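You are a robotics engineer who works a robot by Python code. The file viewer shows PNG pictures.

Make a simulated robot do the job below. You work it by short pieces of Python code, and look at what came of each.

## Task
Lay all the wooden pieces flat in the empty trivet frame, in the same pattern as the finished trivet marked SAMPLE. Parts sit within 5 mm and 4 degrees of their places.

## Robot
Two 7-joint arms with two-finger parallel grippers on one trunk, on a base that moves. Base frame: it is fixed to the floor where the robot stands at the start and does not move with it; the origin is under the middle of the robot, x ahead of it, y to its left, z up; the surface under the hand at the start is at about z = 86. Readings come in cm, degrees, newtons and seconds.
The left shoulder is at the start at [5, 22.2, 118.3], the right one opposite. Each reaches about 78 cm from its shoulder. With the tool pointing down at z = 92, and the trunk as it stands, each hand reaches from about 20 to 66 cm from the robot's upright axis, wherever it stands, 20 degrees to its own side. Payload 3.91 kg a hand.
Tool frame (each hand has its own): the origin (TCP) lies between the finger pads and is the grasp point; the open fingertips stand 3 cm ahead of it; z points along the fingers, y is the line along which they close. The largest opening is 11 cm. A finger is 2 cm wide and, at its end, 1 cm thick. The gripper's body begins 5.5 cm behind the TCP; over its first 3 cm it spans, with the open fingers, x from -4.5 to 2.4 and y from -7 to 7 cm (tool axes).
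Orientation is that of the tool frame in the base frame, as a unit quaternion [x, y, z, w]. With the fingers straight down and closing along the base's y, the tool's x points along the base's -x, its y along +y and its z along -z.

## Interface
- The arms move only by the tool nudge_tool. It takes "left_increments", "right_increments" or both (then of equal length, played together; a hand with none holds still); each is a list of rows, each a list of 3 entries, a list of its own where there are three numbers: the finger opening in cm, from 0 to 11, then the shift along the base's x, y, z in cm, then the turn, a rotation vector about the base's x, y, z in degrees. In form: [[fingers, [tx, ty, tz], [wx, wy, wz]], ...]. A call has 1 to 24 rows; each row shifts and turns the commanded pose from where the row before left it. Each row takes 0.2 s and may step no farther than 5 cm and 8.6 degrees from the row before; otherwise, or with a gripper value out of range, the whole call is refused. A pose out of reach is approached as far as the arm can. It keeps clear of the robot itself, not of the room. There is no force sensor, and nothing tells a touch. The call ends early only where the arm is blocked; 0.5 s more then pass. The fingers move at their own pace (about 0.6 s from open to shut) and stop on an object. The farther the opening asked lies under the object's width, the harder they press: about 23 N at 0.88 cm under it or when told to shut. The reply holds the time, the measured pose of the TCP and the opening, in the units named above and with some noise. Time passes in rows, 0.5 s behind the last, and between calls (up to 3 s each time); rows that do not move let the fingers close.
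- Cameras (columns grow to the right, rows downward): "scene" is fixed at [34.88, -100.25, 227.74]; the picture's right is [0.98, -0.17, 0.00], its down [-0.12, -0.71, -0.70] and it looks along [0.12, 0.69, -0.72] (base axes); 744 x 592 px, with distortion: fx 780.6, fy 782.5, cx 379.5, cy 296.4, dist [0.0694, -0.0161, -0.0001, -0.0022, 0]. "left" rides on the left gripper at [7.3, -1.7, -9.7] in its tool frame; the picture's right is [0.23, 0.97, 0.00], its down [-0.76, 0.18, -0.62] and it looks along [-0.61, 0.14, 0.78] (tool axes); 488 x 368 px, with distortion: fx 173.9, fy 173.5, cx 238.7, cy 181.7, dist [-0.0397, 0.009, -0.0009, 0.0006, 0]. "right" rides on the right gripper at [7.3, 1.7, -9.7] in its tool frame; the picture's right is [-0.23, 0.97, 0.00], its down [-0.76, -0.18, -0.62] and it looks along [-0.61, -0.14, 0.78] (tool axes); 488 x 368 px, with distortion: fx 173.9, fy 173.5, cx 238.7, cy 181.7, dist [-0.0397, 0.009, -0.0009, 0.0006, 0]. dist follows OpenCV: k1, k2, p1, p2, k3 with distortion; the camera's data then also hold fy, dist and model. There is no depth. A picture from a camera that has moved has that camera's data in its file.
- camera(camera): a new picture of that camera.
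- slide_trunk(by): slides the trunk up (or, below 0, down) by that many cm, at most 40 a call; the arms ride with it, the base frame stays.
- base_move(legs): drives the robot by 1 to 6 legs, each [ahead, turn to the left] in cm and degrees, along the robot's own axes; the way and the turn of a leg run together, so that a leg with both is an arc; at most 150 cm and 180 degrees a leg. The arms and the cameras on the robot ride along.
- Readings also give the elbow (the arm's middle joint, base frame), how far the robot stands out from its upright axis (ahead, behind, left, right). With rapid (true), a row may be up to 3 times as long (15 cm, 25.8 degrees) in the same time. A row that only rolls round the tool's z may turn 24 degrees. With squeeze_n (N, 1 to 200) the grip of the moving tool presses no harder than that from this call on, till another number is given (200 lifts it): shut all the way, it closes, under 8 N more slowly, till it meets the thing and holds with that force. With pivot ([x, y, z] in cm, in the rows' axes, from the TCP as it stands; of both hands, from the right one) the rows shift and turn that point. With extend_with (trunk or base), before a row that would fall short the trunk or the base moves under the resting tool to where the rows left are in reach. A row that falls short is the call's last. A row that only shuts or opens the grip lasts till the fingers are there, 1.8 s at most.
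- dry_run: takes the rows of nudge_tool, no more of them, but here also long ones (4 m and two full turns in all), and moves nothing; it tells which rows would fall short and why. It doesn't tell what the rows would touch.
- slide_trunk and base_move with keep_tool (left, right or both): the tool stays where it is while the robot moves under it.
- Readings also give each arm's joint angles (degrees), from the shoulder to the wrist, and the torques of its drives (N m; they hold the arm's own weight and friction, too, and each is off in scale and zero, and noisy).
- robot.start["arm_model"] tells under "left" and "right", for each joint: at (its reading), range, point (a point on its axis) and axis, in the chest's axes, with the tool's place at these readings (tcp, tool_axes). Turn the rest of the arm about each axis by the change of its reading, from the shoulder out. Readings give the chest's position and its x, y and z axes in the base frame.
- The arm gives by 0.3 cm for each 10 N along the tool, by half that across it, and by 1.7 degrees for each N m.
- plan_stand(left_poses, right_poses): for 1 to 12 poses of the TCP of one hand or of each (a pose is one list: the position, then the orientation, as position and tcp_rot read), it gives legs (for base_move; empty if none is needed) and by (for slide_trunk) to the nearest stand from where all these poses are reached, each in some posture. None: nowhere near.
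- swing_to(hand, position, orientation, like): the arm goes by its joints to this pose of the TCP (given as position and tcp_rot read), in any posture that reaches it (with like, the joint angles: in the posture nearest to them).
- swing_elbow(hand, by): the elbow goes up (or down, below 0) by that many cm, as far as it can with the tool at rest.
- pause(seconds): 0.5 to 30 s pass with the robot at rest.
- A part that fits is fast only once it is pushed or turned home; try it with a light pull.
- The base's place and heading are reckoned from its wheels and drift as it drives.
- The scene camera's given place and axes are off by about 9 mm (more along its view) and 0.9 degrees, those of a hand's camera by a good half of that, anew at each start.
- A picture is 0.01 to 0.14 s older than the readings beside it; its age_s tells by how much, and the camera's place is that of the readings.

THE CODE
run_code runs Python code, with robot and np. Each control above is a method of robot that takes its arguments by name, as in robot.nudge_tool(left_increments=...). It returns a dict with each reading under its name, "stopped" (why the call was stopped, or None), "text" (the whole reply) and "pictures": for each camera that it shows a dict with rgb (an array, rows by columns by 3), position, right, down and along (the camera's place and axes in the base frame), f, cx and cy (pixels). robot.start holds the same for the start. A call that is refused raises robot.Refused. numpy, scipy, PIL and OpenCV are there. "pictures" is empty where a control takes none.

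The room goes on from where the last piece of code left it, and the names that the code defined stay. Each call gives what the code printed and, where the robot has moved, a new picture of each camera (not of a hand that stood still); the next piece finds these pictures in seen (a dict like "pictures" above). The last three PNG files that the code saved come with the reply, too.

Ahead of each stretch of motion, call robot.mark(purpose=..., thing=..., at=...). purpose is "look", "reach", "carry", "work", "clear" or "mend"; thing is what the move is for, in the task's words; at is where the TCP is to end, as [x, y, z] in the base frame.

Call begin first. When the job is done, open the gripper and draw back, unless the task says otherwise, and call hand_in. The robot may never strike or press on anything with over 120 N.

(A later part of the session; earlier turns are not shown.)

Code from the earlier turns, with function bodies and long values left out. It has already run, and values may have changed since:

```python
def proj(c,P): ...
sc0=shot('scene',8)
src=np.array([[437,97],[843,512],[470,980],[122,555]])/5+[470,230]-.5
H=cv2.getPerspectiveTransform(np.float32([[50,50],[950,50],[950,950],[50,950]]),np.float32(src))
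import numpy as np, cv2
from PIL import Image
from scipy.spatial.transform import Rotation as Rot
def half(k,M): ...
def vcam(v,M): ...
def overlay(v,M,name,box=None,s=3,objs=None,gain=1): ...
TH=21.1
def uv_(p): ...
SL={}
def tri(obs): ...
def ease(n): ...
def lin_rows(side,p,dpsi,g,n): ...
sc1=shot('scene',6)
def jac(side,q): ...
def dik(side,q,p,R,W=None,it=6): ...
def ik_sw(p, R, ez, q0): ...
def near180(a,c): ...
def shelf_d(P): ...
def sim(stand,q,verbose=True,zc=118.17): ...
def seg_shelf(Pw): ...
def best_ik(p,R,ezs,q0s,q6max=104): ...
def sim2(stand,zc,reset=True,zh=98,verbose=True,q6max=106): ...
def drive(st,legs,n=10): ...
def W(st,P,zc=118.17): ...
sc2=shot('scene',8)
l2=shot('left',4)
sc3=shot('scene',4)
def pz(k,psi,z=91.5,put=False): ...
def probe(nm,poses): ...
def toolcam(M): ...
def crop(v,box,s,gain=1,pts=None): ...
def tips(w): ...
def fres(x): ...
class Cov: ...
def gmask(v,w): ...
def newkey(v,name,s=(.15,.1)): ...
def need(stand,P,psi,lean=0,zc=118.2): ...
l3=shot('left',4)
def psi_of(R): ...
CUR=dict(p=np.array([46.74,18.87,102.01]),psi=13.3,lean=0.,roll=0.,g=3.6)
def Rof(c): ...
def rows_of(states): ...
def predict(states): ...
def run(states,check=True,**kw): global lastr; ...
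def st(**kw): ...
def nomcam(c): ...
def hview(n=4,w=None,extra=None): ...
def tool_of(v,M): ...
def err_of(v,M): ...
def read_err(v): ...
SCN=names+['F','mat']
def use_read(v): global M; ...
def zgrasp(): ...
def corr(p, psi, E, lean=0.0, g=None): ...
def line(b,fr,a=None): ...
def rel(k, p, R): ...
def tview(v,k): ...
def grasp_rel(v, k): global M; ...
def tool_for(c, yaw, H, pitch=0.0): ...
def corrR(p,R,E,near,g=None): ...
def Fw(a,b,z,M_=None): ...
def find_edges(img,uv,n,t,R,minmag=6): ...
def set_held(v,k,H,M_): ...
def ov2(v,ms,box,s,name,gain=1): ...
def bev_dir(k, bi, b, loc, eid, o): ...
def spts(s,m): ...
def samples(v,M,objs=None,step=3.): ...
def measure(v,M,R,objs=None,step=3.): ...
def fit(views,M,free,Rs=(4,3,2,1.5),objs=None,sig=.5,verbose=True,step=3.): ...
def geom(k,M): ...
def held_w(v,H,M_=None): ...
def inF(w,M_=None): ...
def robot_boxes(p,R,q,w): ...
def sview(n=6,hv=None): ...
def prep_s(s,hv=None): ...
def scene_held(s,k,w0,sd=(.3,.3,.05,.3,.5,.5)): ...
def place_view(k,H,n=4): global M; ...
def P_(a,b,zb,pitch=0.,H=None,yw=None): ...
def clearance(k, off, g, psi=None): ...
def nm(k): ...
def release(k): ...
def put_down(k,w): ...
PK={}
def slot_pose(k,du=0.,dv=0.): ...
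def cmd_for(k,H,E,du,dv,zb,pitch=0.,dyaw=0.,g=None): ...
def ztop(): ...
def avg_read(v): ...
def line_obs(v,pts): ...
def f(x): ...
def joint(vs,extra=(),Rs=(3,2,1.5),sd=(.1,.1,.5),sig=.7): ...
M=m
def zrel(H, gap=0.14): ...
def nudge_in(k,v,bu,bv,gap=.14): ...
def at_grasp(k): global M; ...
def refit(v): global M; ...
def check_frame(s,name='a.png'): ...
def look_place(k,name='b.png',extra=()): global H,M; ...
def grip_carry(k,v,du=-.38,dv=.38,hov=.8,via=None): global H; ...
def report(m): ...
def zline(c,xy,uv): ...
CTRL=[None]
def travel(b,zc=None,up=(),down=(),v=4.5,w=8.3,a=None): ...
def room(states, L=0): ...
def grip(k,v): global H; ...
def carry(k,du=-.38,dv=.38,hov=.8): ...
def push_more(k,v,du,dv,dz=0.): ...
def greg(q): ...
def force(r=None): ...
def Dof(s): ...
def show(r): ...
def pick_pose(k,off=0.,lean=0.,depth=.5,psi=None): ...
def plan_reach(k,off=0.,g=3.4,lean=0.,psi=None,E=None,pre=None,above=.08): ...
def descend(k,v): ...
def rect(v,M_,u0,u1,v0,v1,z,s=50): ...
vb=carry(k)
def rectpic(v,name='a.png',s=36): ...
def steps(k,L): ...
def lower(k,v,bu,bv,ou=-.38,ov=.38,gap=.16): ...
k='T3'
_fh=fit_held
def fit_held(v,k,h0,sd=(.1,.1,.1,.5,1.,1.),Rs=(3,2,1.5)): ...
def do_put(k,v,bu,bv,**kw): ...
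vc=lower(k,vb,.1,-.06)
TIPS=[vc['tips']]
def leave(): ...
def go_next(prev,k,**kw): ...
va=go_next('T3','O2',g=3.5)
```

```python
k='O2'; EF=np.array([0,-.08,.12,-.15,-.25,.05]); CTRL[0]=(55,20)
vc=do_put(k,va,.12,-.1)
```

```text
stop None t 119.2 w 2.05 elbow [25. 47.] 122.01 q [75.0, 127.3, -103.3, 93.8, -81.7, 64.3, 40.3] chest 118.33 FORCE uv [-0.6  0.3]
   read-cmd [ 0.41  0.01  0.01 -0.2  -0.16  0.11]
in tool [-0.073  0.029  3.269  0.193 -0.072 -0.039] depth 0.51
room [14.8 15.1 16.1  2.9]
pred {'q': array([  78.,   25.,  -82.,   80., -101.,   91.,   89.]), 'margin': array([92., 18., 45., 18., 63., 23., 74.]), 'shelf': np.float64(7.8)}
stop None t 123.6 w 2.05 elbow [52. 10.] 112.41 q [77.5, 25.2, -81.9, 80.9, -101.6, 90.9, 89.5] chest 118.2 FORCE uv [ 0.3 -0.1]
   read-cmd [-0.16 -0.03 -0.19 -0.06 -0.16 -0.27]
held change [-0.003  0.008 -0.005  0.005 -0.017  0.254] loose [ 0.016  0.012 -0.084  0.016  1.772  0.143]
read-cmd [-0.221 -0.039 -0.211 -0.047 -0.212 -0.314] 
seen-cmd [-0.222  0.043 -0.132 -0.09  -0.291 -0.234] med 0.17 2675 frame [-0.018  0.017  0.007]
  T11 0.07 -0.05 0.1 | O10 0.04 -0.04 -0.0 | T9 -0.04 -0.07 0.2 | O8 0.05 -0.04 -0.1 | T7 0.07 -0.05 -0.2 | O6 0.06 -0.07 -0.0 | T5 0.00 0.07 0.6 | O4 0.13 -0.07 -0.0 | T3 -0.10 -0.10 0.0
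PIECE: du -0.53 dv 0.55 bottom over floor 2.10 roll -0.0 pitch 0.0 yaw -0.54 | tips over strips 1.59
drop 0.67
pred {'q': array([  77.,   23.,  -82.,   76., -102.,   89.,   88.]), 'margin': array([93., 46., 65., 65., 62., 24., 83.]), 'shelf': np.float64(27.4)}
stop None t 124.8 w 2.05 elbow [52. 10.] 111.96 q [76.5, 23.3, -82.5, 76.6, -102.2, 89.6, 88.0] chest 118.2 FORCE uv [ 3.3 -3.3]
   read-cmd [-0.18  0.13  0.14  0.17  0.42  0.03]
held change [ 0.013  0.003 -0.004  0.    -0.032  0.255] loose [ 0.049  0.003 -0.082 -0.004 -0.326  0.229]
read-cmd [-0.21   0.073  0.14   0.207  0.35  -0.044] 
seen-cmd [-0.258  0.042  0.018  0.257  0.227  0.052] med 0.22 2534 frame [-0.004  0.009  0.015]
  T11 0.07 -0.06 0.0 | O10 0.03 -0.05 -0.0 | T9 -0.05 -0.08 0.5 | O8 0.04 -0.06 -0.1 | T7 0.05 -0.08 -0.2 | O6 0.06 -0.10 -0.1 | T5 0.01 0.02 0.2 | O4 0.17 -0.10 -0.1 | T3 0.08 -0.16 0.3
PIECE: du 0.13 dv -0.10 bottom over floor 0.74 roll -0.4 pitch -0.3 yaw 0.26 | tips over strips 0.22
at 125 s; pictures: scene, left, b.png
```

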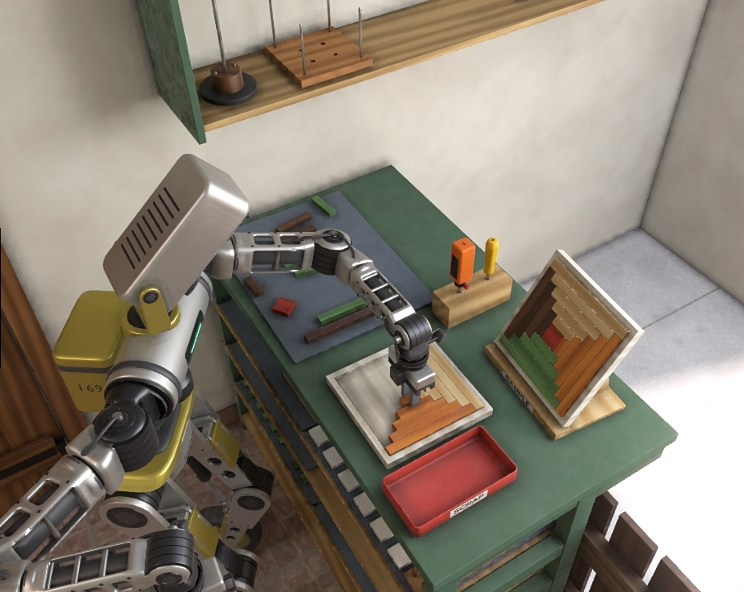

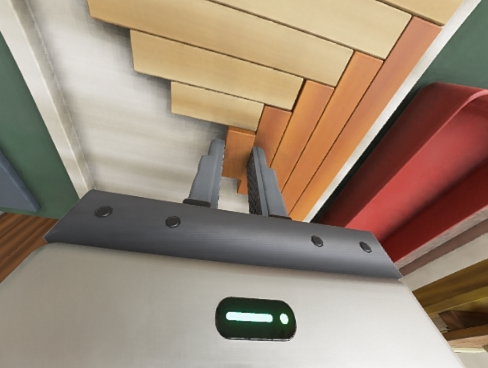

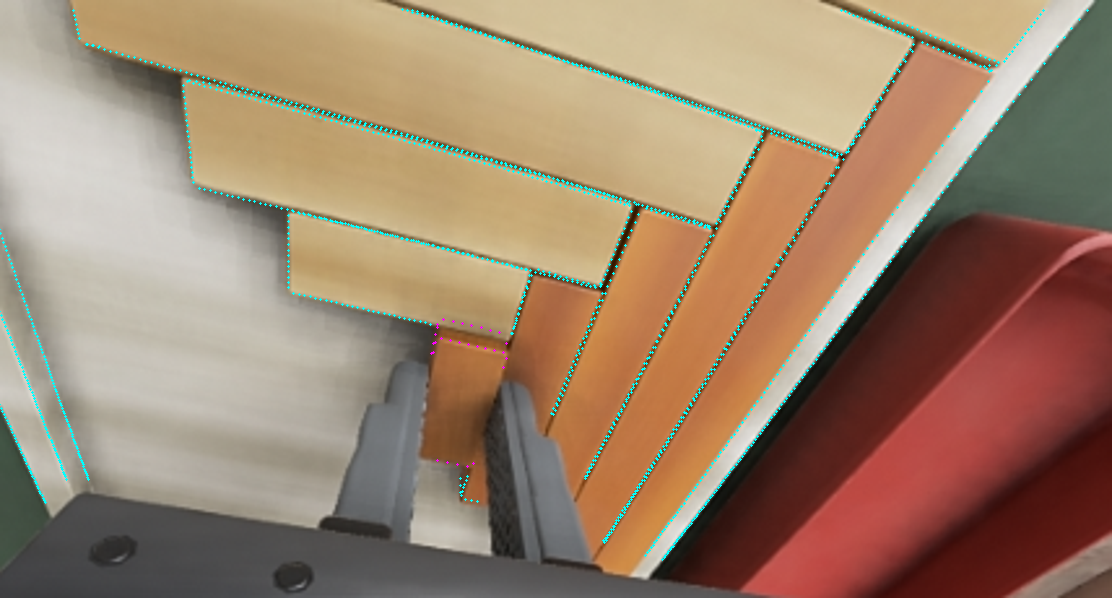

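```python
put_down(k,held_w(vc,H)); TIPS[0]=vc['tips']
def enh(a,g=6):
    m=a.mean((0,1)); return np.clip(128+(a[...,0]-np.median(a[...,0]))*g,0,255).astype(np.uint8)
avg=np.mean([s['f32'] for s in(sc0,sc1,sc2,sc3)],0)
Hs=cv2.getPerspectiveTransform(np.float32([[50,50],[950,50],[950,950],[50,950]]),np.float32(src))
im=cv2.warpPerspective(avg,Hs,(1000,1000),flags=cv2.INTER_CUBIC|cv2.WARP_INVERSE_MAP)[470:635,362:527]
c,Rp,h=geom('R2',M)[0]; g=np.linspace(2.4,-2.4,165); X,Y=np.meshgrid(g,g,indexing='ij'); P=c+np.stack([X,Y,np.full_like(X,h[2])],-1)@Rp.T
ims=[enh(im)]
for v in(l2,l3,sc2):
    uv=proj(vcam(v,M),P).astype(np.float32); ims.append(enh(cv2.remap(v['f32'],uv[...,0],uv[...,1],cv2.INTER_CUBIC)))
Image.fromarray(np.hstack(ims)).resize((1320,330)).save('a.png'); print(M['R2'][2]-TH)
CTRL[0]=(53,8)
for psi,lean in((215,-7),(215,-9)):
    y=near180(M['R2'][2]+90-TH,psi)+TH; sts=plan_reach('R2',lean=lean,psi=y,g=5.9,pre=leave()); print(y-TH,lean,[Dof(s) for s in sts[-5:]],predict(sts),len(sts))
```

```text
-55.09158744779636
R2 finger clearance [(3.63, 'B3'), (5.11, 'G10')]
214.90841255220363 -7 [25.8, 24.5, 24.3, 24.7, 25.0] {'q': array([ 62., 113., -91., 138., -96.,  63.,  94.]), 'margin': array([92., 32., 56.,  5., 62., 23., 67.]), 'shelf': np.float64(6.8)} 16
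R2 finger clearance [(3.63, 'B3'), (5.11, 'G10')]
214.90841255220363 -9 [26.3, 25.2, 25.0, 25.5, 25.7] {'q': array([ 61., 113., -91., 136., -93.,  63.,  91.]), 'margin': array([92., 32., 56.,  7., 62., 23., 68.]), 'shelf': np.float64(6.8)} 16
at 125 s; pictures: a.png
```

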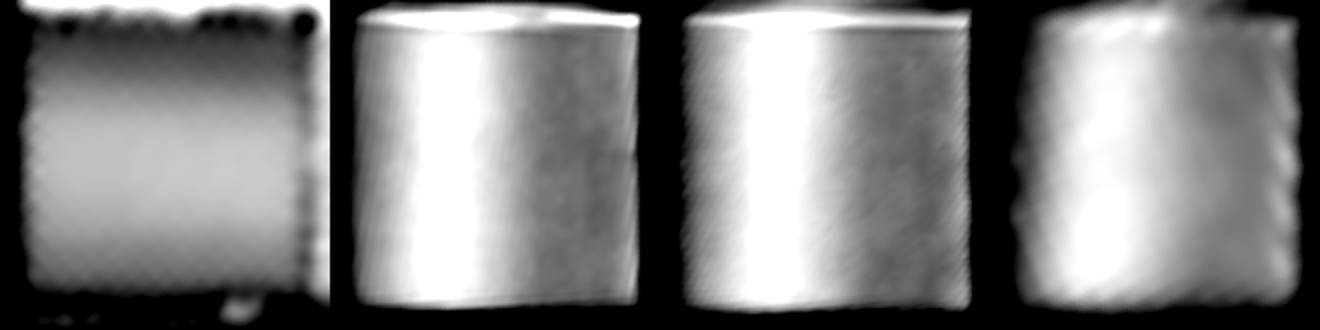

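```python
pre=leave()
robot.mark(purpose='clear',thing=nm('O2'),at=[float(x) for x in pre[-1]['p']])
run(pre,check=False)
y=near180(M['R2'][2]+90-TH,215)+TH; EM=np.array([.02,0,.1,-.1,-.1,-.05])
robot.mark(purpose='reach',thing=nm('R2'),at=[float(x) for x in pick_pose('R2',0,-7,psi=y)[0]])
r=robot.swing_elbow(hand='left',by=5.5); lastr=r; show(r); print(np.array(r['left_position'])-CUR['p'],psi_of(Rot.from_quat(r['left_tcp_rot']).as_matrix())%360-CUR['psi'])
sts=plan_reach('R2',lean=-7,psi=y,g=6.0); pr=predict(sts); print(pr,[Dof(s) for s in sts[-5:]],robot.dry_run(left_increments=rows_of(sts))['text'])
```

```text
stop None t 126.1 w 2.99 elbow [52.  9.] 113.15 q [78.4, 23.6, -81.6, 77.8, -101.3, 91.5, 88.7] chest 118.2 FORCE uv [-0.   0.4]
   read-cmd [-0.16 -0.07  0.12  0.19 -0.27 -0.1 ]
stop None t 127.3 w 2.99 elbow [52.  9.] 118.77 q [90.9, 23.2, -101.8, 77.7, -86.9, 79.1, 89.5] chest 118.53 FORCE uv [0.2 0.7]
[-0.166 -0.09   0.072] -0.21408202291388534
R2 finger clearance [(3.59, 'B3'), (5.06, 'G10')]
{'q': array([  91.,  116., -114.,  138., -100.,   75.,   92.]), 'margin': array([75., 29., 33.,  5., 64., 34., 66.]), 'shelf': np.float64(10.7)} [25.6, 24.4, 24.2, 24.6, 24.8] every row is in reach
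at 127 s; pictures: scene, left
```

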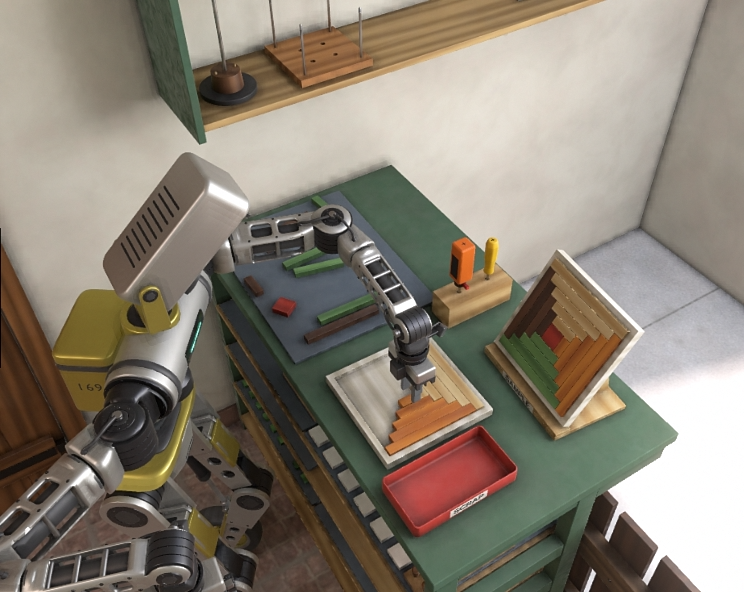

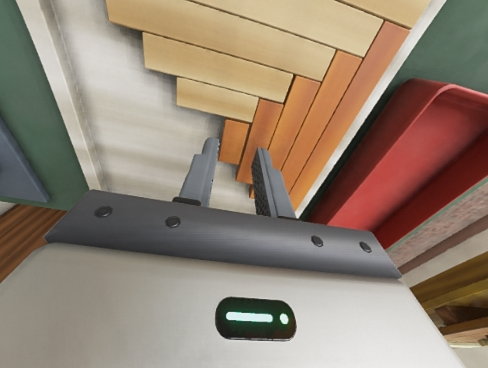

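```python
run(sts,check=False); k='R2'
va=at_grasp(k); s=sview(6,va); check_frame(s); overlay(va,M,'b.png',(100,0,400,230),3.5)
```

```text
stop None t 130.2 w 5.99 elbow [30. 46.] 116.76 q [93.5, 116.3, -114.9, 138.3, -100.9, 76.6, 92.6] chest 118.26 FORCE uv [-0.1 -0.3]
   read-cmd [-0.04 -0.16  0.03  0.37 -0.36 -0.26]
read-cmd [-0.156 -0.225  0.041  0.341 -0.304 -0.297] seen-cmd [-0.145 -0.289 -0.003  0.19  -0.354 -0.247] 
| to grasp (tool axes) [ 0.333 -0.028 -0.062] [ 0.024 -0.383 -0.201]
scene: frame moved [ 0.014 -0.029 -0.047]
  T11 0.03 -0.01 0.5 | O10 0.08 -0.00 0.3 | T9 -0.02 -0.04 0.3 | O8 0.09 0.05 0.2 | T7 0.00 -0.04 -0.1 | O6 0.10 -0.00 0.2 | T5 0.04 0.05 0.1 | O4 0.18 -0.08 -0.1 | T3 0.07 -0.12 0.2 | O2 0.13 0.06 0.3
at 130 s; pictures: scene, left, a.png, b.png
```

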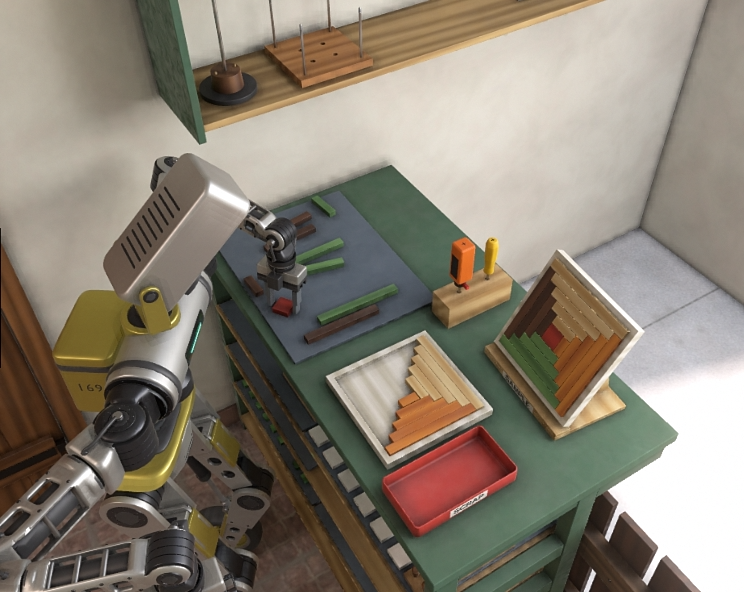

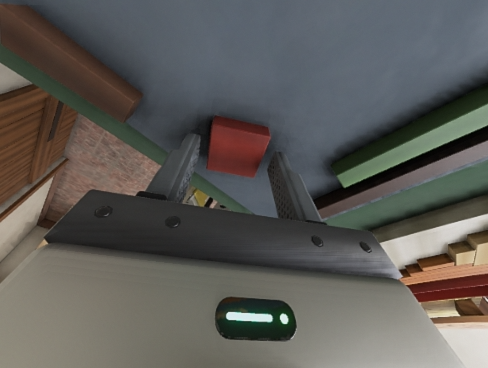

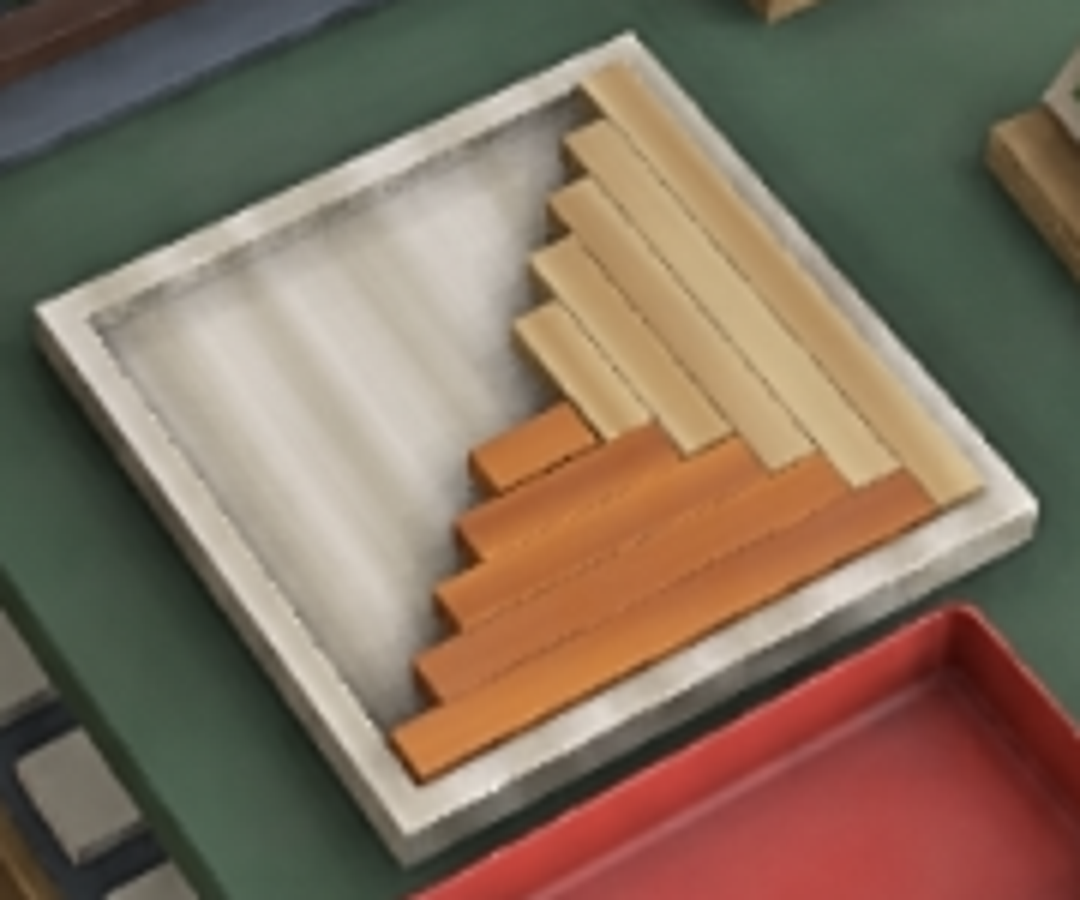

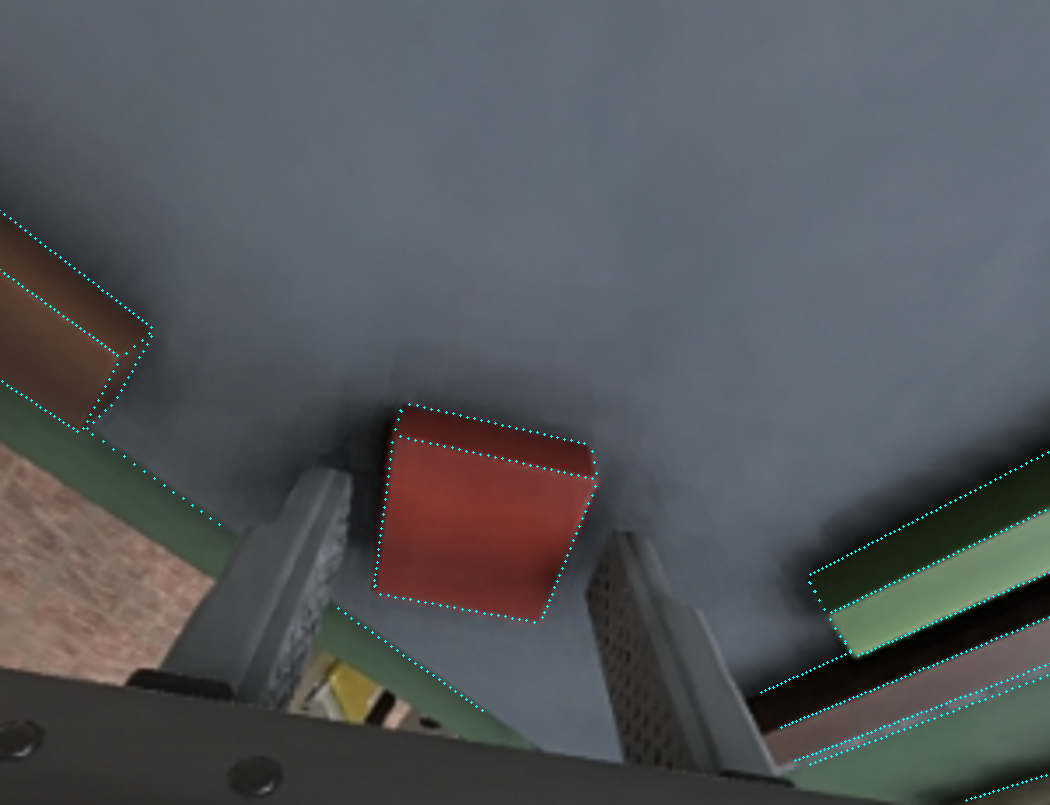

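```python
EF=np.array([-.12,-.08,.05,-.1,-.25,-.05]); CTRL[0]=(53,8)
vc=do_put(k,va,.1,-.08)
```

```text
stop None t 130.8 w 4.27 elbow [30. 46.] 116.35 q [93.4, 116.5, -114.9, 138.0, -100.4, 76.3, 91.9] chest 118.26 FORCE uv [-0.6 -0.1]
   read-cmd [-0.05 -0.15  0.   -0.3  -0.07 -0.25]
in tool [ 0.336  0.037  3.128  0.133  7.055 -0.146] depth 0.65
room [14.3 14.1 14.5 29.9]
pred {'q': array([  92.,   30., -104.,   83.,  -79.,   78.,   85.]), 'margin': array([72., 29., 34.,  5., 65., 32., 71.]), 'shelf': np.float64(10.6)}
stop None t 133.9 w 4.27 elbow [53. 12.] 118.51 q [91.9, 30.1, -103.3, 82.2, -79.6, 78.7, 85.0] chest 117.94 FORCE uv [-0.7  0.2]
   read-cmd [ 0.14  0.01  0.11  0.16 -0.26 -0.14]
held change [-0.026  0.005 -0.007  0.002  0.049  0.338] loose [ 0.018  0.013 -0.107  0.042  1.462 -0.1  ]
read-cmd [ 0.11  -0.078  0.095  0.146 -0.245 -0.141] 
seen-cmd [ 0.098 -0.15   0.124  0.084 -0.307 -0.037] med 0.19 2779 frame [ 0.007 -0.01  -0.034]
  T11 0.06 -0.04 0.1 | O10 0.03 -0.04 0.1 | T9 -0.05 -0.07 0.5 | O8 0.04 -0.05 -0.1 | T7 0.01 -0.07 0.2 | O6 0.07 -0.08 -0.1 | T5 0.08 0.03 0.2 | O4 0.18 -0.09 0.0 | T3 0.08 -0.13 0.1 | O2 0.18 0.03 0.4
PIECE: du -0.22 dv 0.25 bottom over floor 2.44 roll -0.1 pitch 0.2 yaw -0.29 | tips over strips 1.70
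drop 0.9
pred {'q': array([  90.,   29., -104.,   80.,  -80.,   77.,   84.]), 'margin': array([79., 52., 43., 61., 84., 37., 86.]), 'shelf': np.float64(24.8)}
stop None t 135.0 w 4.27 elbow [53. 12.] 117.7 q [90.0, 29.3, -103.5, 80.3, -80.3, 77.2, 84.2] chest 117.95 FORCE uv [-0.1 -0.6]
   read-cmd [-0.01 -0.04  0.07 -0.16 -0.1  -0.11]
held change [ 0.007  0.008 -0.011  0.008 -0.148  0.336] loose [-0.02   0.041  0.027  0.106 -1.377  0.093]
read-cmd [-0.042 -0.02   0.144 -0.163 -0.148 -0.179] 
seen-cmd [-0.1   -0.005  0.098 -0.295 -0.237 -0.084] med 0.19 2711 frame [ 0.002 -0.003 -0.023]
  T11 0.06 -0.04 0.1 | O10 0.06 -0.04 0.1 | T9 -0.05 -0.06 0.5 | O8 0.04 -0.05 -0.2 | T7 0.02 -0.05 0.3 | O6 0.06 -0.06 -0.1 | T5 0.08 0.05 0.1 | O4 0.17 -0.06 0.1 | T3 0.08 -0.10 0.2 | O2 0.18 0.02 0.4
PIECE: du 0.07 dv 0.04 bottom over floor 0.84 roll 0.3 pitch -0.3 yaw 0.04 | tips over strips 0.10
at 135 s; pictures: scene, left, b.png
```

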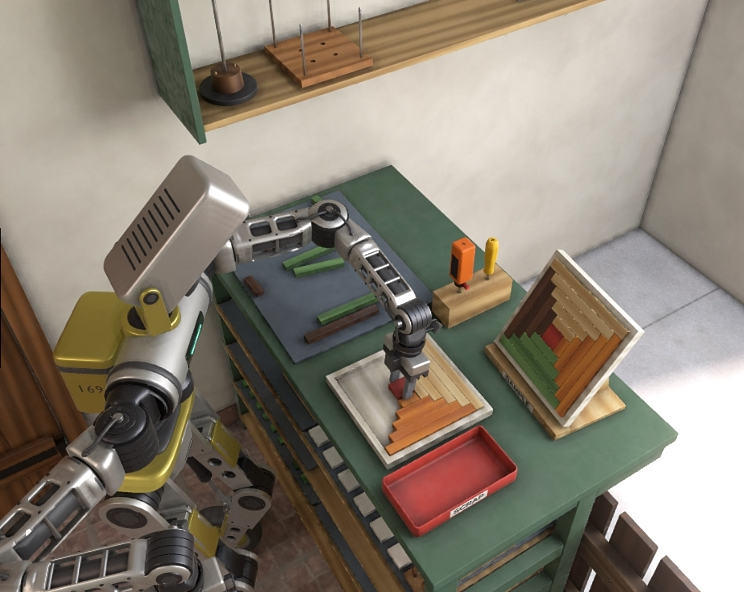

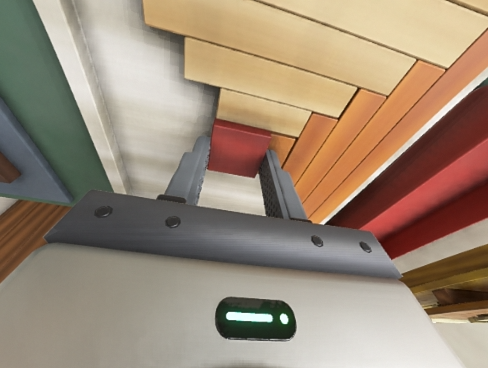

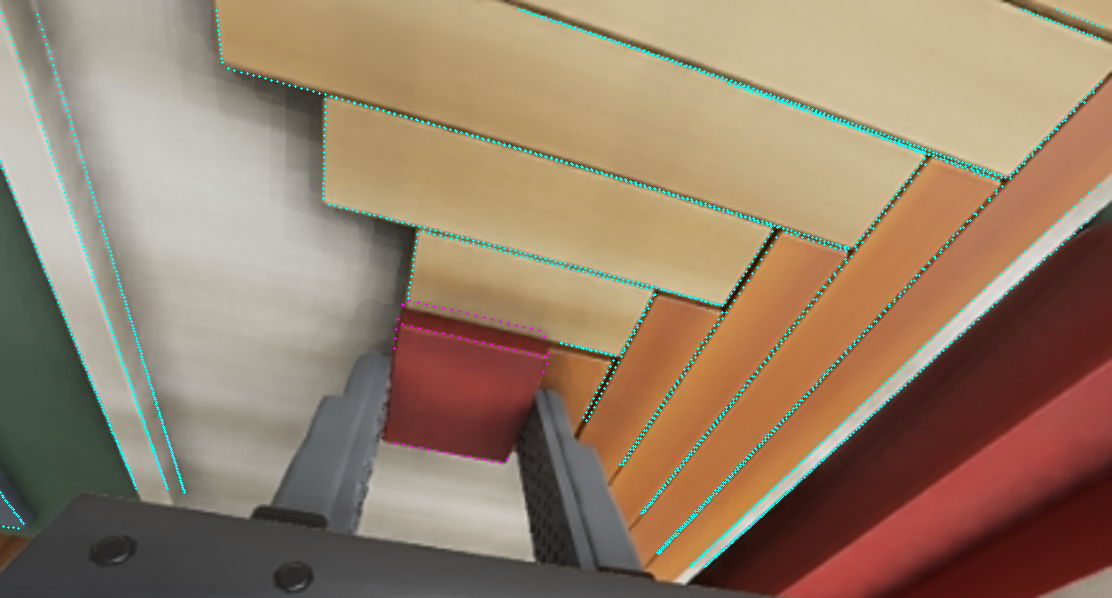

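```python
put_down(k,held_w(vc,H)); TIPS[0]=vc['tips']; EM=np.array([-.02,-.1,.08,-.1,-.1,-.1])
CTRL[0]=(58,20)
for off,lean in((0,0),(.7,0),(-.7,0),(0,3)):
    sts=plan_reach('B3',off=off,lean=lean,g=3.8,pre=leave()); print(off,lean,[Dof(s) for s in sts[-5:]],predict(sts),len(sts))
sts=plan_reach('B3',g=3.8,pre=leave()); print(robot.dry_run(left_increments=rows_of(sts))['text'])
```

```text
B3 finger clearance [(6.9, 'G8'), (7.8, 'G6')]
0 0 [24.8, 24.0, 23.8, 24.3, 24.5] {'q': array([  92.,  144., -111.,  139., -107.,   79.,  -55.]), 'margin': array([71.,  2., 36.,  4., 57., 28., 87.]), 'shelf': np.float64(10.9)} 18
B3 finger clearance [(6.91, 'G8'), (7.66, 'G6')]
0.7 0 [24.6, 23.6, 23.4, 23.8, 24.1] {'q': array([  92.,  143., -112.,  140., -107.,   79.,  -53.]), 'margin': array([71.,  3., 35.,  3., 57., 28., 87.]), 'shelf': np.float64(10.9)} 18
B3 finger clearance [(6.89, 'G8'), (7.98, 'G6')]
-0.7 0 [25.0, 24.3, 24.3, 24.7, 24.9] {'q': array([  93.,  145., -111.,  138., -106.,   79.,  -57.]), 'margin': array([71.,  1., 36.,  5., 58., 28., 87.]), 'shelf': np.float64(10.9)} 18
B3 finger clearance [(6.9, 'G8'), (7.8, 'G6')]
0 3 [25.1, 24.6, 24.6, 25.0, 25.2] {'q': array([  93.,  146., -111.,  137., -104.,   77.,  -59.]), 'margin': array([71.,  0., 36.,  5., 60., 30., 87.]), 'shelf': np.float64(10.9)} 18
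B3 finger clearance [(6.9, 'G8'), (7.8, 'G6')]
every row is in reach
at 135 s; pictures: scene
```

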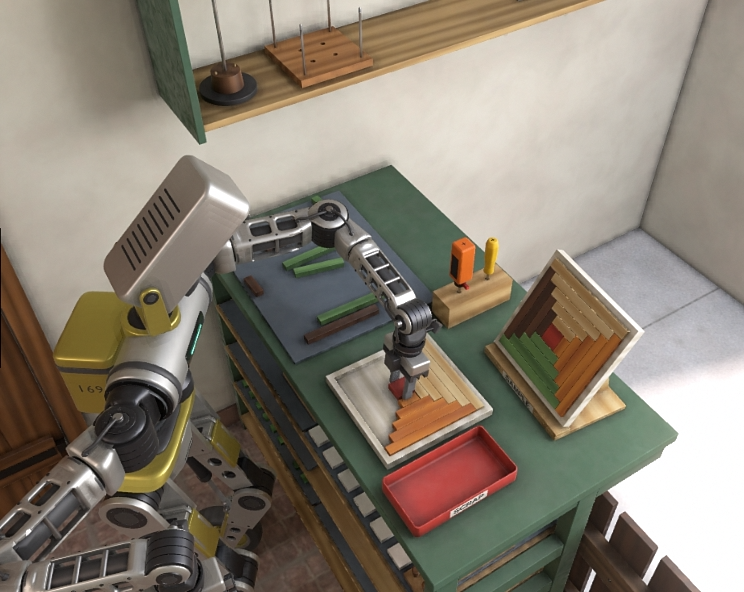

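```python
va=go_next('R2','B3',off=.3,g=3.8)
```

```text
B3 finger clearance [(6.89, 'G8'), (7.73, 'G6')]
18 {'q': array([  92.,  144., -112.,  139., -107.,   79.,  -54.]), 'margin': array([71.,  2., 35.,  3., 57., 28., 87.]), 'shelf': np.float64(10.9)} [12.1 12.4 13.3 24.2]
stop None t 135.5 w 5.18 elbow [53. 12.] 117.73 q [90.0, 29.4, -103.5, 80.4, -80.4, 77.0, 84.2] chest 117.94 FORCE uv [-0.6  0.5]
   read-cmd [-0.   -0.09  0.05 -0.12 -0.32 -0.22]
stop None t 139.5 w 3.78 elbow [18. 46.] 119.87 q [83.7, 140.5, -110.7, 138.6, -105.8, 70.4, -51.6] chest 118.37 FORCE uv [ 0.3 -0.1]
   read-cmd [-0.04 -0.01 -0.02  0.02  0.09  0.02]
read-cmd [-0.115 -0.053 -0.046 -0.046  0.051  0.025] seen-cmd [-0.027 -0.039 -0.046 -0.211 -0.019 -0.014] 
| to grasp (tool axes) [ 0.059  0.018 -0.045] [ 0.12  -0.068  0.086]
scene: frame moved [ 0.007 -0.018 -0.009]
  T11 0.03 -0.01 0.4 | O10 0.11 -0.00 0.3 | T9 -0.02 -0.03 0.3 | O8 0.08 0.06 0.1 | T7 0.00 -0.04 -0.0 | O6 0.10 0.04 0.4 | T5 0.05 0.06 0.1 | O4 0.18 -0.02 0.0 | T3 0.07 -0.10 0.2 | O2 0.25 -0.06 0.5 | R2 0.11 0.03 0.1
at 139 s; pictures: scene, left, a.png
```

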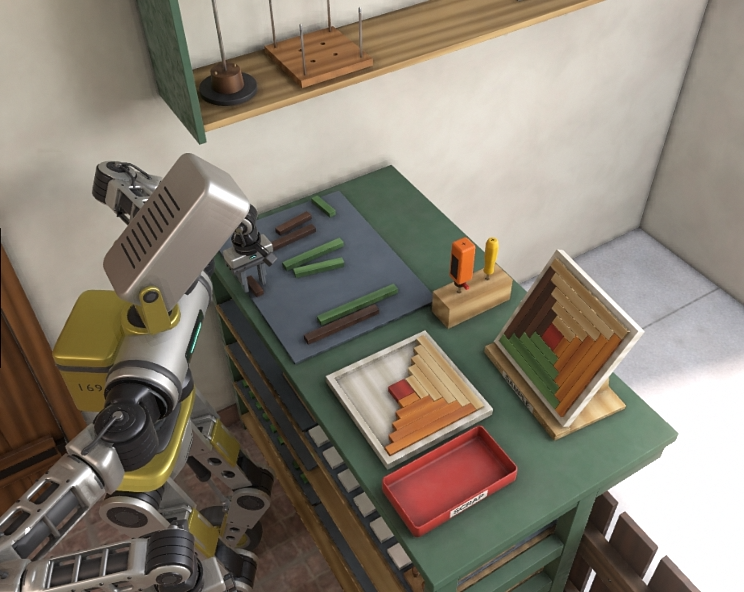

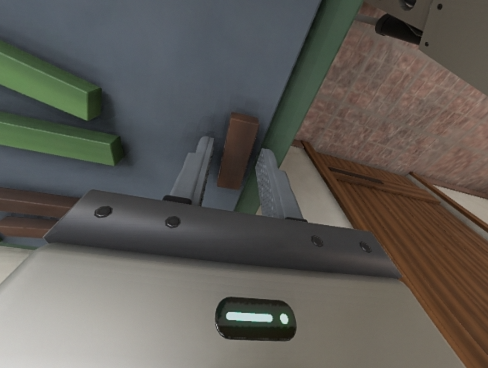

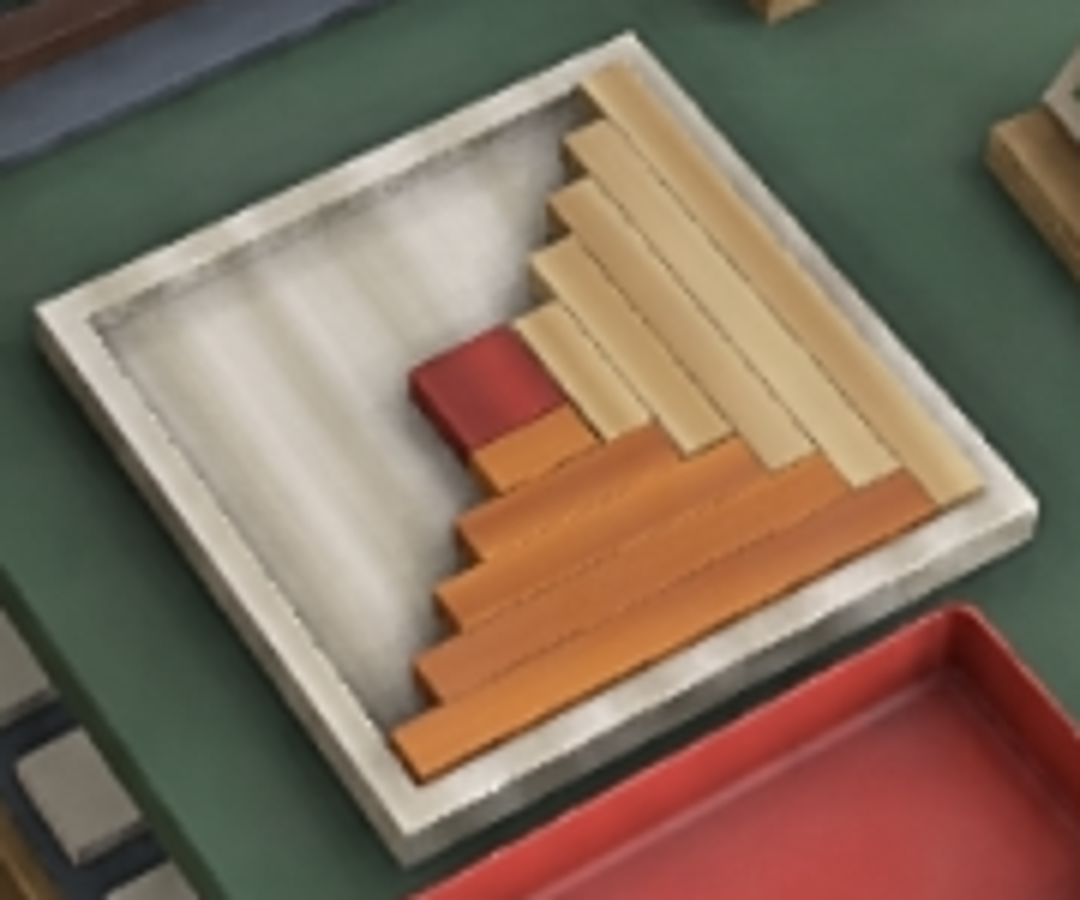

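```python
k='B3'; EF=np.array([0,-.08,.08,-.05,-.25,-.05]); CTRL[0]=(58,20)
vc=do_put(k,va,.12,-.1)
```

```text
stop None t 140.0 w 2.07 elbow [18. 46.] 119.87 q [83.8, 140.6, -110.8, 138.6, -105.9, 70.4, -51.6] chest 118.35 FORCE uv [-0.3  0. ]
   read-cmd [-0.03 -0.02 -0.04  0.02  0.09  0.02]
in tool [-0.263 -0.005  3.158  0.158 -0.063  0.018] depth 0.62
room [12.6 13.5 15.2 24.2]
pred {'q': array([ 87.,  38., -97.,  92., -92.,  82.,  90.]), 'margin': array([80.,  5., 38.,  4., 59., 32., 82.]), 'shelf': np.float64(11.1)}
stop None t 143.3 w 2.07 elbow [54. 17.] 115.1 q [83.3, 38.0, -91.0, 92.3, -95.2, 85.2, 89.6] chest 118.05 FORCE uv [ 0.4 -0.2]
   read-cmd [-0.18 -0.13 -0.13 -0.11  0.03 -0.03]
held change [ 0.002  0.013 -0.007  0.008 -0.05   0.157] loose [ 0.065  0.056 -0.131  0.077  0.583  1.261]
read-cmd [-0.151 -0.134 -0.073 -0.17   0.033 -0.053] 
seen-cmd [-0.193 -0.059  0.014 -0.215  0.03   0.127] med 0.16 3006 frame [-0.002  0.005  0.018]
  T11 0.03 -0.05 0.1 | O10 0.01 -0.03 0.1 | T9 -0.00 -0.06 0.2 | O8 0.03 -0.03 -0.2 | T7 0.01 -0.05 0.0 | O6 0.04 -0.06 -0.1 | T5 0.08 0.04 0.1 | O4 0.09 -0.06 -0.0 | T3 0.08 -0.10 0.1 | O2 0.17 -0.05 0.4 | R2 0.17 -0.17 0.2
PIECE: du -0.57 dv 0.45 bottom over floor 2.29 roll 0.0 pitch -0.4 yaw 0.00 | tips over strips 1.66
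drop 0.79
pred {'q': array([ 82.,  36., -92.,  89., -97.,  84.,  88.]), 'margin': array([87., 59., 55., 52., 67., 30., 83.]), 'shelf': np.float64(23.9)}
stop None t 144.5 w 2.07 elbow [54. 16.] 114.29 q [82.0, 36.5, -91.7, 89.3, -96.5, 83.9, 88.3] chest 118.05 FORCE uv [ 3.8 -1.3]
   read-cmd [-0.12 -0.03 -0.01  0.18  0.19 -0.27]
held change [ 0.004  0.017 -0.008  0.011 -0.025  0.219] loose [ 0.061  0.028 -0.111  0.044  0.401  0.458]
read-cmd [-0.17  -0.082  0.031  0.212  0.182 -0.206] 
seen-cmd [-0.3    0.008  0.071  0.17   0.156 -0.088] med 0.17 3105 frame [-0.002  0.006 -0.004]
  T11 0.03 -0.06 0.1 | O10 0.01 -0.04 0.1 | T9 -0.00 -0.08 0.1 | O8 0.03 -0.05 -0.1 | T7 0.02 -0.08 0.0 | O6 0.04 -0.09 0.1 | T5 0.08 -0.06 0.0 | O4 0.02 -0.09 0.0 | T3 0.07 -0.12 0.1 | O2 0.17 -0.07 0.4 | R2 0.16 -0.21 0.2
PIECE: du 0.08 dv -0.04 bottom over floor 0.79 roll -0.3 pitch 0.0 yaw -0.14 | tips over strips 0.16
at 145 s; pictures: scene, left, b.png
```

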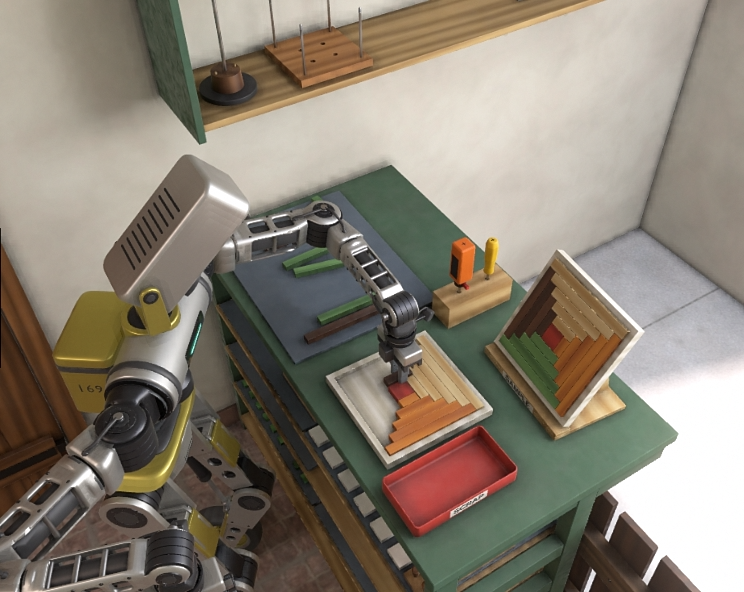

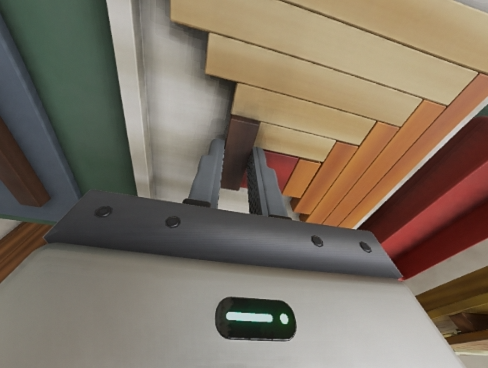

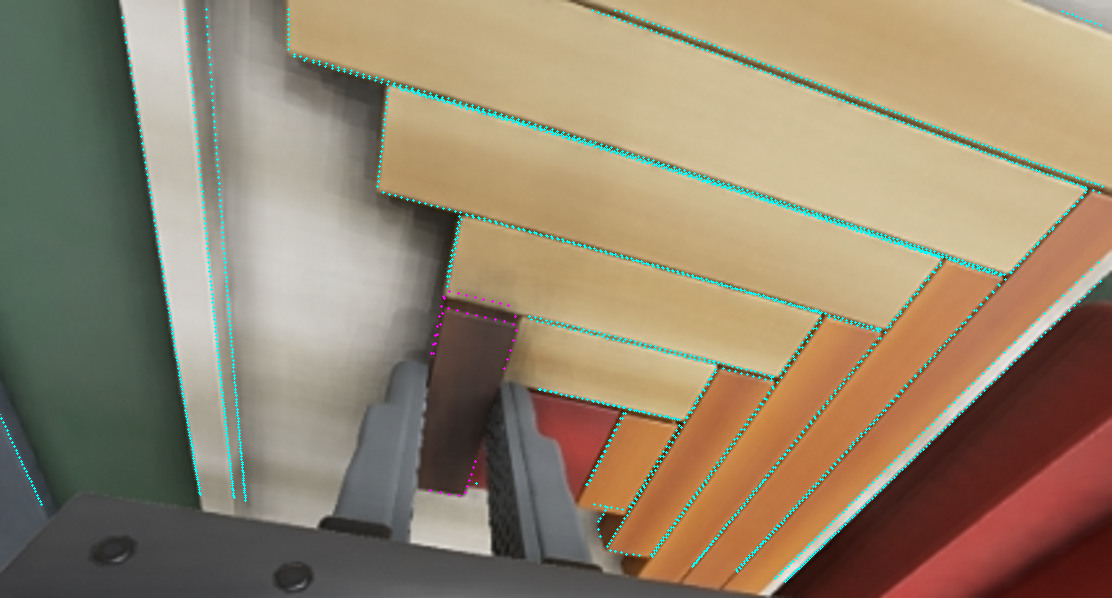

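```python
import inspect
print(k, vc['dev'], vc['tips'], [o for o in SCN])
if 'B3@F' not in SCN: put_down('B3',held_w(vc,H))
TIPS[0]=vc['tips']
print('G4',uv_(M['G4'][:2]),M['G4'][2]-TH)
for off in (1.5,2,2.5):
  for ctrl in (None,(50,20)):
    CTRL[0]=ctrl
    sts=plan_reach('G4',off=off,g=3.6,pre=leave()); print(off,ctrl,len(sts),Dof(sts[-1]),max(Dof(s) for s in sts),predict(sts),room(sts),uv_(sts[-1]['p'][:2]),sts[-1]['psi']-TH)
CTRL[0]=None
```

```text
B3 [ 0.082 -0.036 -0.142] 0.16047499736264115 ['B9', 'B7', 'B5', 'G10', 'G8', 'G6', 'G4', 'F', 'mat', 'T11@F', 'O10@F', 'T9@F', 'O8@F', 'T7@F', 'O6@F', 'T5@F', 'O4@F', 'T3@F', 'O2@F', 'R2@F']
G4 [71.04  51.639] -82.23889352435586
G4 finger clearance [(2.28, 'B5'), (5.02, 'B7')]
1.5 None 21 58.5 58.5 {'q': array([  70.,   77.,  -97.,   18.,  -67.,   78., -108.]), 'margin': array([86., 51., 50., 16., 67., 29., 64.]), 'shelf': np.float64(11.2)} [ 8.5 10.6 13.7  5.9] [71.297 50.238] 97.86110652641375
G4 finger clearance [(2.28, 'B5'), (5.02, 'B7')]
1.5 (50, 20) 21 58.5 58.5 {'q': array([  72.,   77.,  -99.,   18.,  -66.,   78., -108.]), 'margin': array([86., 41., 48., 16., 67., 29., 64.]), 'shelf': np.float64(10.6)} [13.4 12.6 13.7  5.9] [71.297 50.238] 97.86110652641375
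G4 finger clearance [(2.28, 'B5'), (4.81, 'B7')]
2 None 21 58.3 58.3 {'q': array([  72.,   79.,  -97.,   22.,  -68.,   78., -106.]), 'margin': array([86., 51., 50., 20., 67., 29., 66.]), 'shelf': np.float64(11.2)} [ 8.5 10.6 13.7  6.4] [71.365 49.743] 97.86110652641375
G4 finger clearance [(2.28, 'B5'), (4.81, 'B7')]
2 (50, 20) 21 58.3 58.3 {'q': array([  73.,   79.,  -99.,   22.,  -67.,   77., -106.]), 'margin': array([86., 41., 48., 20., 67., 29., 66.]), 'shelf': np.float64(10.6)} [13.4 12.6 13.7  6.4] [71.365 49.743] 97.86110652641375
G4 finger clearance [(2.28, 'B5'), (4.65, 'B7')]
2.5 None 21 58.0 58.0 {'q': array([  72.,   80.,  -97.,   25.,  -69.,   77., -104.]), 'margin': array([86., 52., 50., 23., 67., 29., 68.]), 'shelf': np.float64(11.2)} [ 8.4 10.6 13.7  6.9] [71.432 49.248] 97.86110652641375
G4 finger clearance [(2.28, 'B5'), (4.65, 'B7')]
2.5 (50, 20) 21 58.0 58.0 {'q': array([  74.,   80.,  -99.,   25.,  -68.,   77., -104.]), 'margin': array([86., 42., 48., 23., 67., 29., 68.]), 'shelf': np.float64(10.6)} [13.4 12.6 13.7  6.9] [71.432 49.248] 97.86110652641375
at 145 s; pictures: none, as the robot has not moved
```

```python
CTRL[0]=None
sts=plan_reach('G4',off=2.3,g=3.6,pre=leave())
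r=robot.dry_run(left_increments=rows_of(sts)); print(r['text'])
print([ (np.round(uv_(s['p'][:2]),1).tolist(),round(s['p'][2],1),Dof(s)) for s in sts])
```

```text
G4 finger clearance [(2.28, 'B5'), (4.71, 'B7')]
every row is in reach
[([56.5, -12.6], np.float64(92.0), 44.6), ([56.5, -12.6], np.float64(92.7), 44.5), ([56.5, -12.6], np.float64(94.0), 44.3), ([57.0, -10.3], np.float64(94.3), 43.2), ([58.0, -6.1], np.float64(94.5), 41.5), ([59.0, -2.0], np.float64(94.5), 40.2), ([60.0, 2.1], np.float64(94.5), 39.3), ([61.0, 6.3], np.float64(94.5), 38.9), ([62.0, 10.4], np.float64(94.5), 39.0), ([63.0, 14.5], np.float64(94.5), 39.5), ([64.0, 18.7], np.float64(94.5), 40.4), ([65.0, 22.8], np.float64(94.5), 41.8), ([66.0, 26.9], np.float64(94.5), 43.5), ([67.0, 31.1], np.float64(94.5), 45.6), ([68.0, 35.2], np.float64(94.5), 47.9), ([69.0, 39.3], np.float64(94.5), 50.5), ([70.0, 43.5], np.float64(94.4), 53.3), ([71.0, 47.6], np.float64(93.9), 56.4), ([71.4, 49.4], np.float64(93.1), 57.8), ([71.4, 49.4], np.float64(91.6), 58.0), ([71.4, 49.4], np.float64(90.9), 58.1)]
at 145 s; pictures: scene
```

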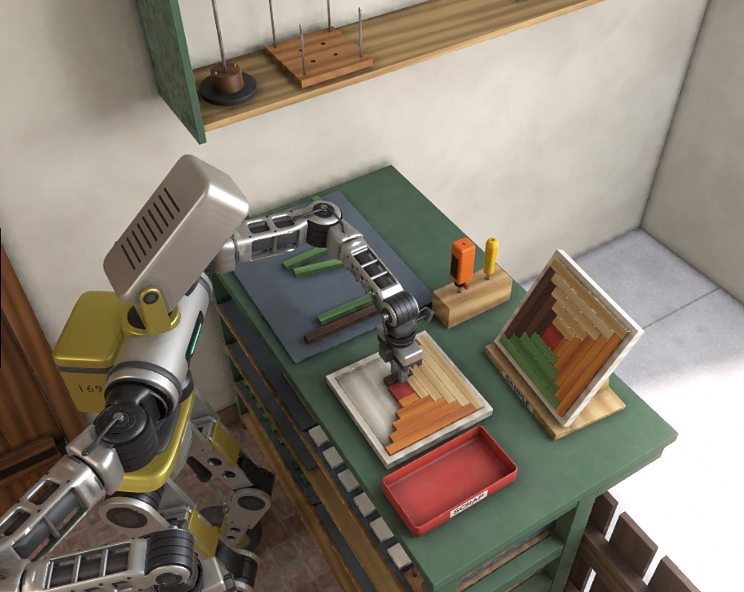

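```python
va=go_next('B3','G4',off=2.3,g=3.6)
```

```text
G4 finger clearance [(2.28, 'B5'), (4.71, 'B7')]
21 {'q': array([  72.,   80.,  -97.,   24.,  -69.,   77., -105.]), 'margin': array([86., 52., 50., 22., 67., 29., 67.]), 'shelf': np.float64(11.2)} [ 8.4 10.6 13.7  6.7]
stop None t 145.4 w 2.98 elbow [54. 16.] 114.29 q [82.0, 36.6, -91.7, 89.3, -96.9, 83.6, 88.4] chest 118.05 FORCE uv [0.1 0.3]
   read-cmd [ 0.05 -0.01 -0.    0.15 -0.28 -0.16]
stop None t 149.9 w 3.59 elbow [46. 37.] 115.77 q [70.2, 79.9, -94.5, 24.6, -69.2, 77.1, -104.7] chest 118.42 FORCE uv [-0.2 -0.7]
   read-cmd [ 0.1  -0.19  0.18 -0.16 -0.2  -0.14]
read-cmd [ 0.03  -0.169  0.205 -0.133 -0.256 -0.079] seen-cmd [-0.05  -0.225  0.178 -0.245 -0.219 -0.064] 
| to grasp (tool axes) [-0.103 -0.09   0.178] [-0.035 -0.184  0.036]
scene: frame moved [ 0.009 -0.027 -0.018]
  T11 0.03 -0.02 0.5 | O10 0.07 -0.00 0.3 | T9 -0.02 -0.04 0.2 | O8 0.08 0.05 0.1 | T7 0.00 -0.06 -0.1 | O6 0.08 0.02 0.4 | T5 0.05 -0.03 0.1 | O4 0.06 -0.02 0.0 | T3 0.07 -0.11 0.1 | O2 0.25 -0.05 0.4 | R2 0.22 -0.13 0.2 | B3 0.13 0.13 -0.0
at 150 s; pictures: scene, left, a.png
```

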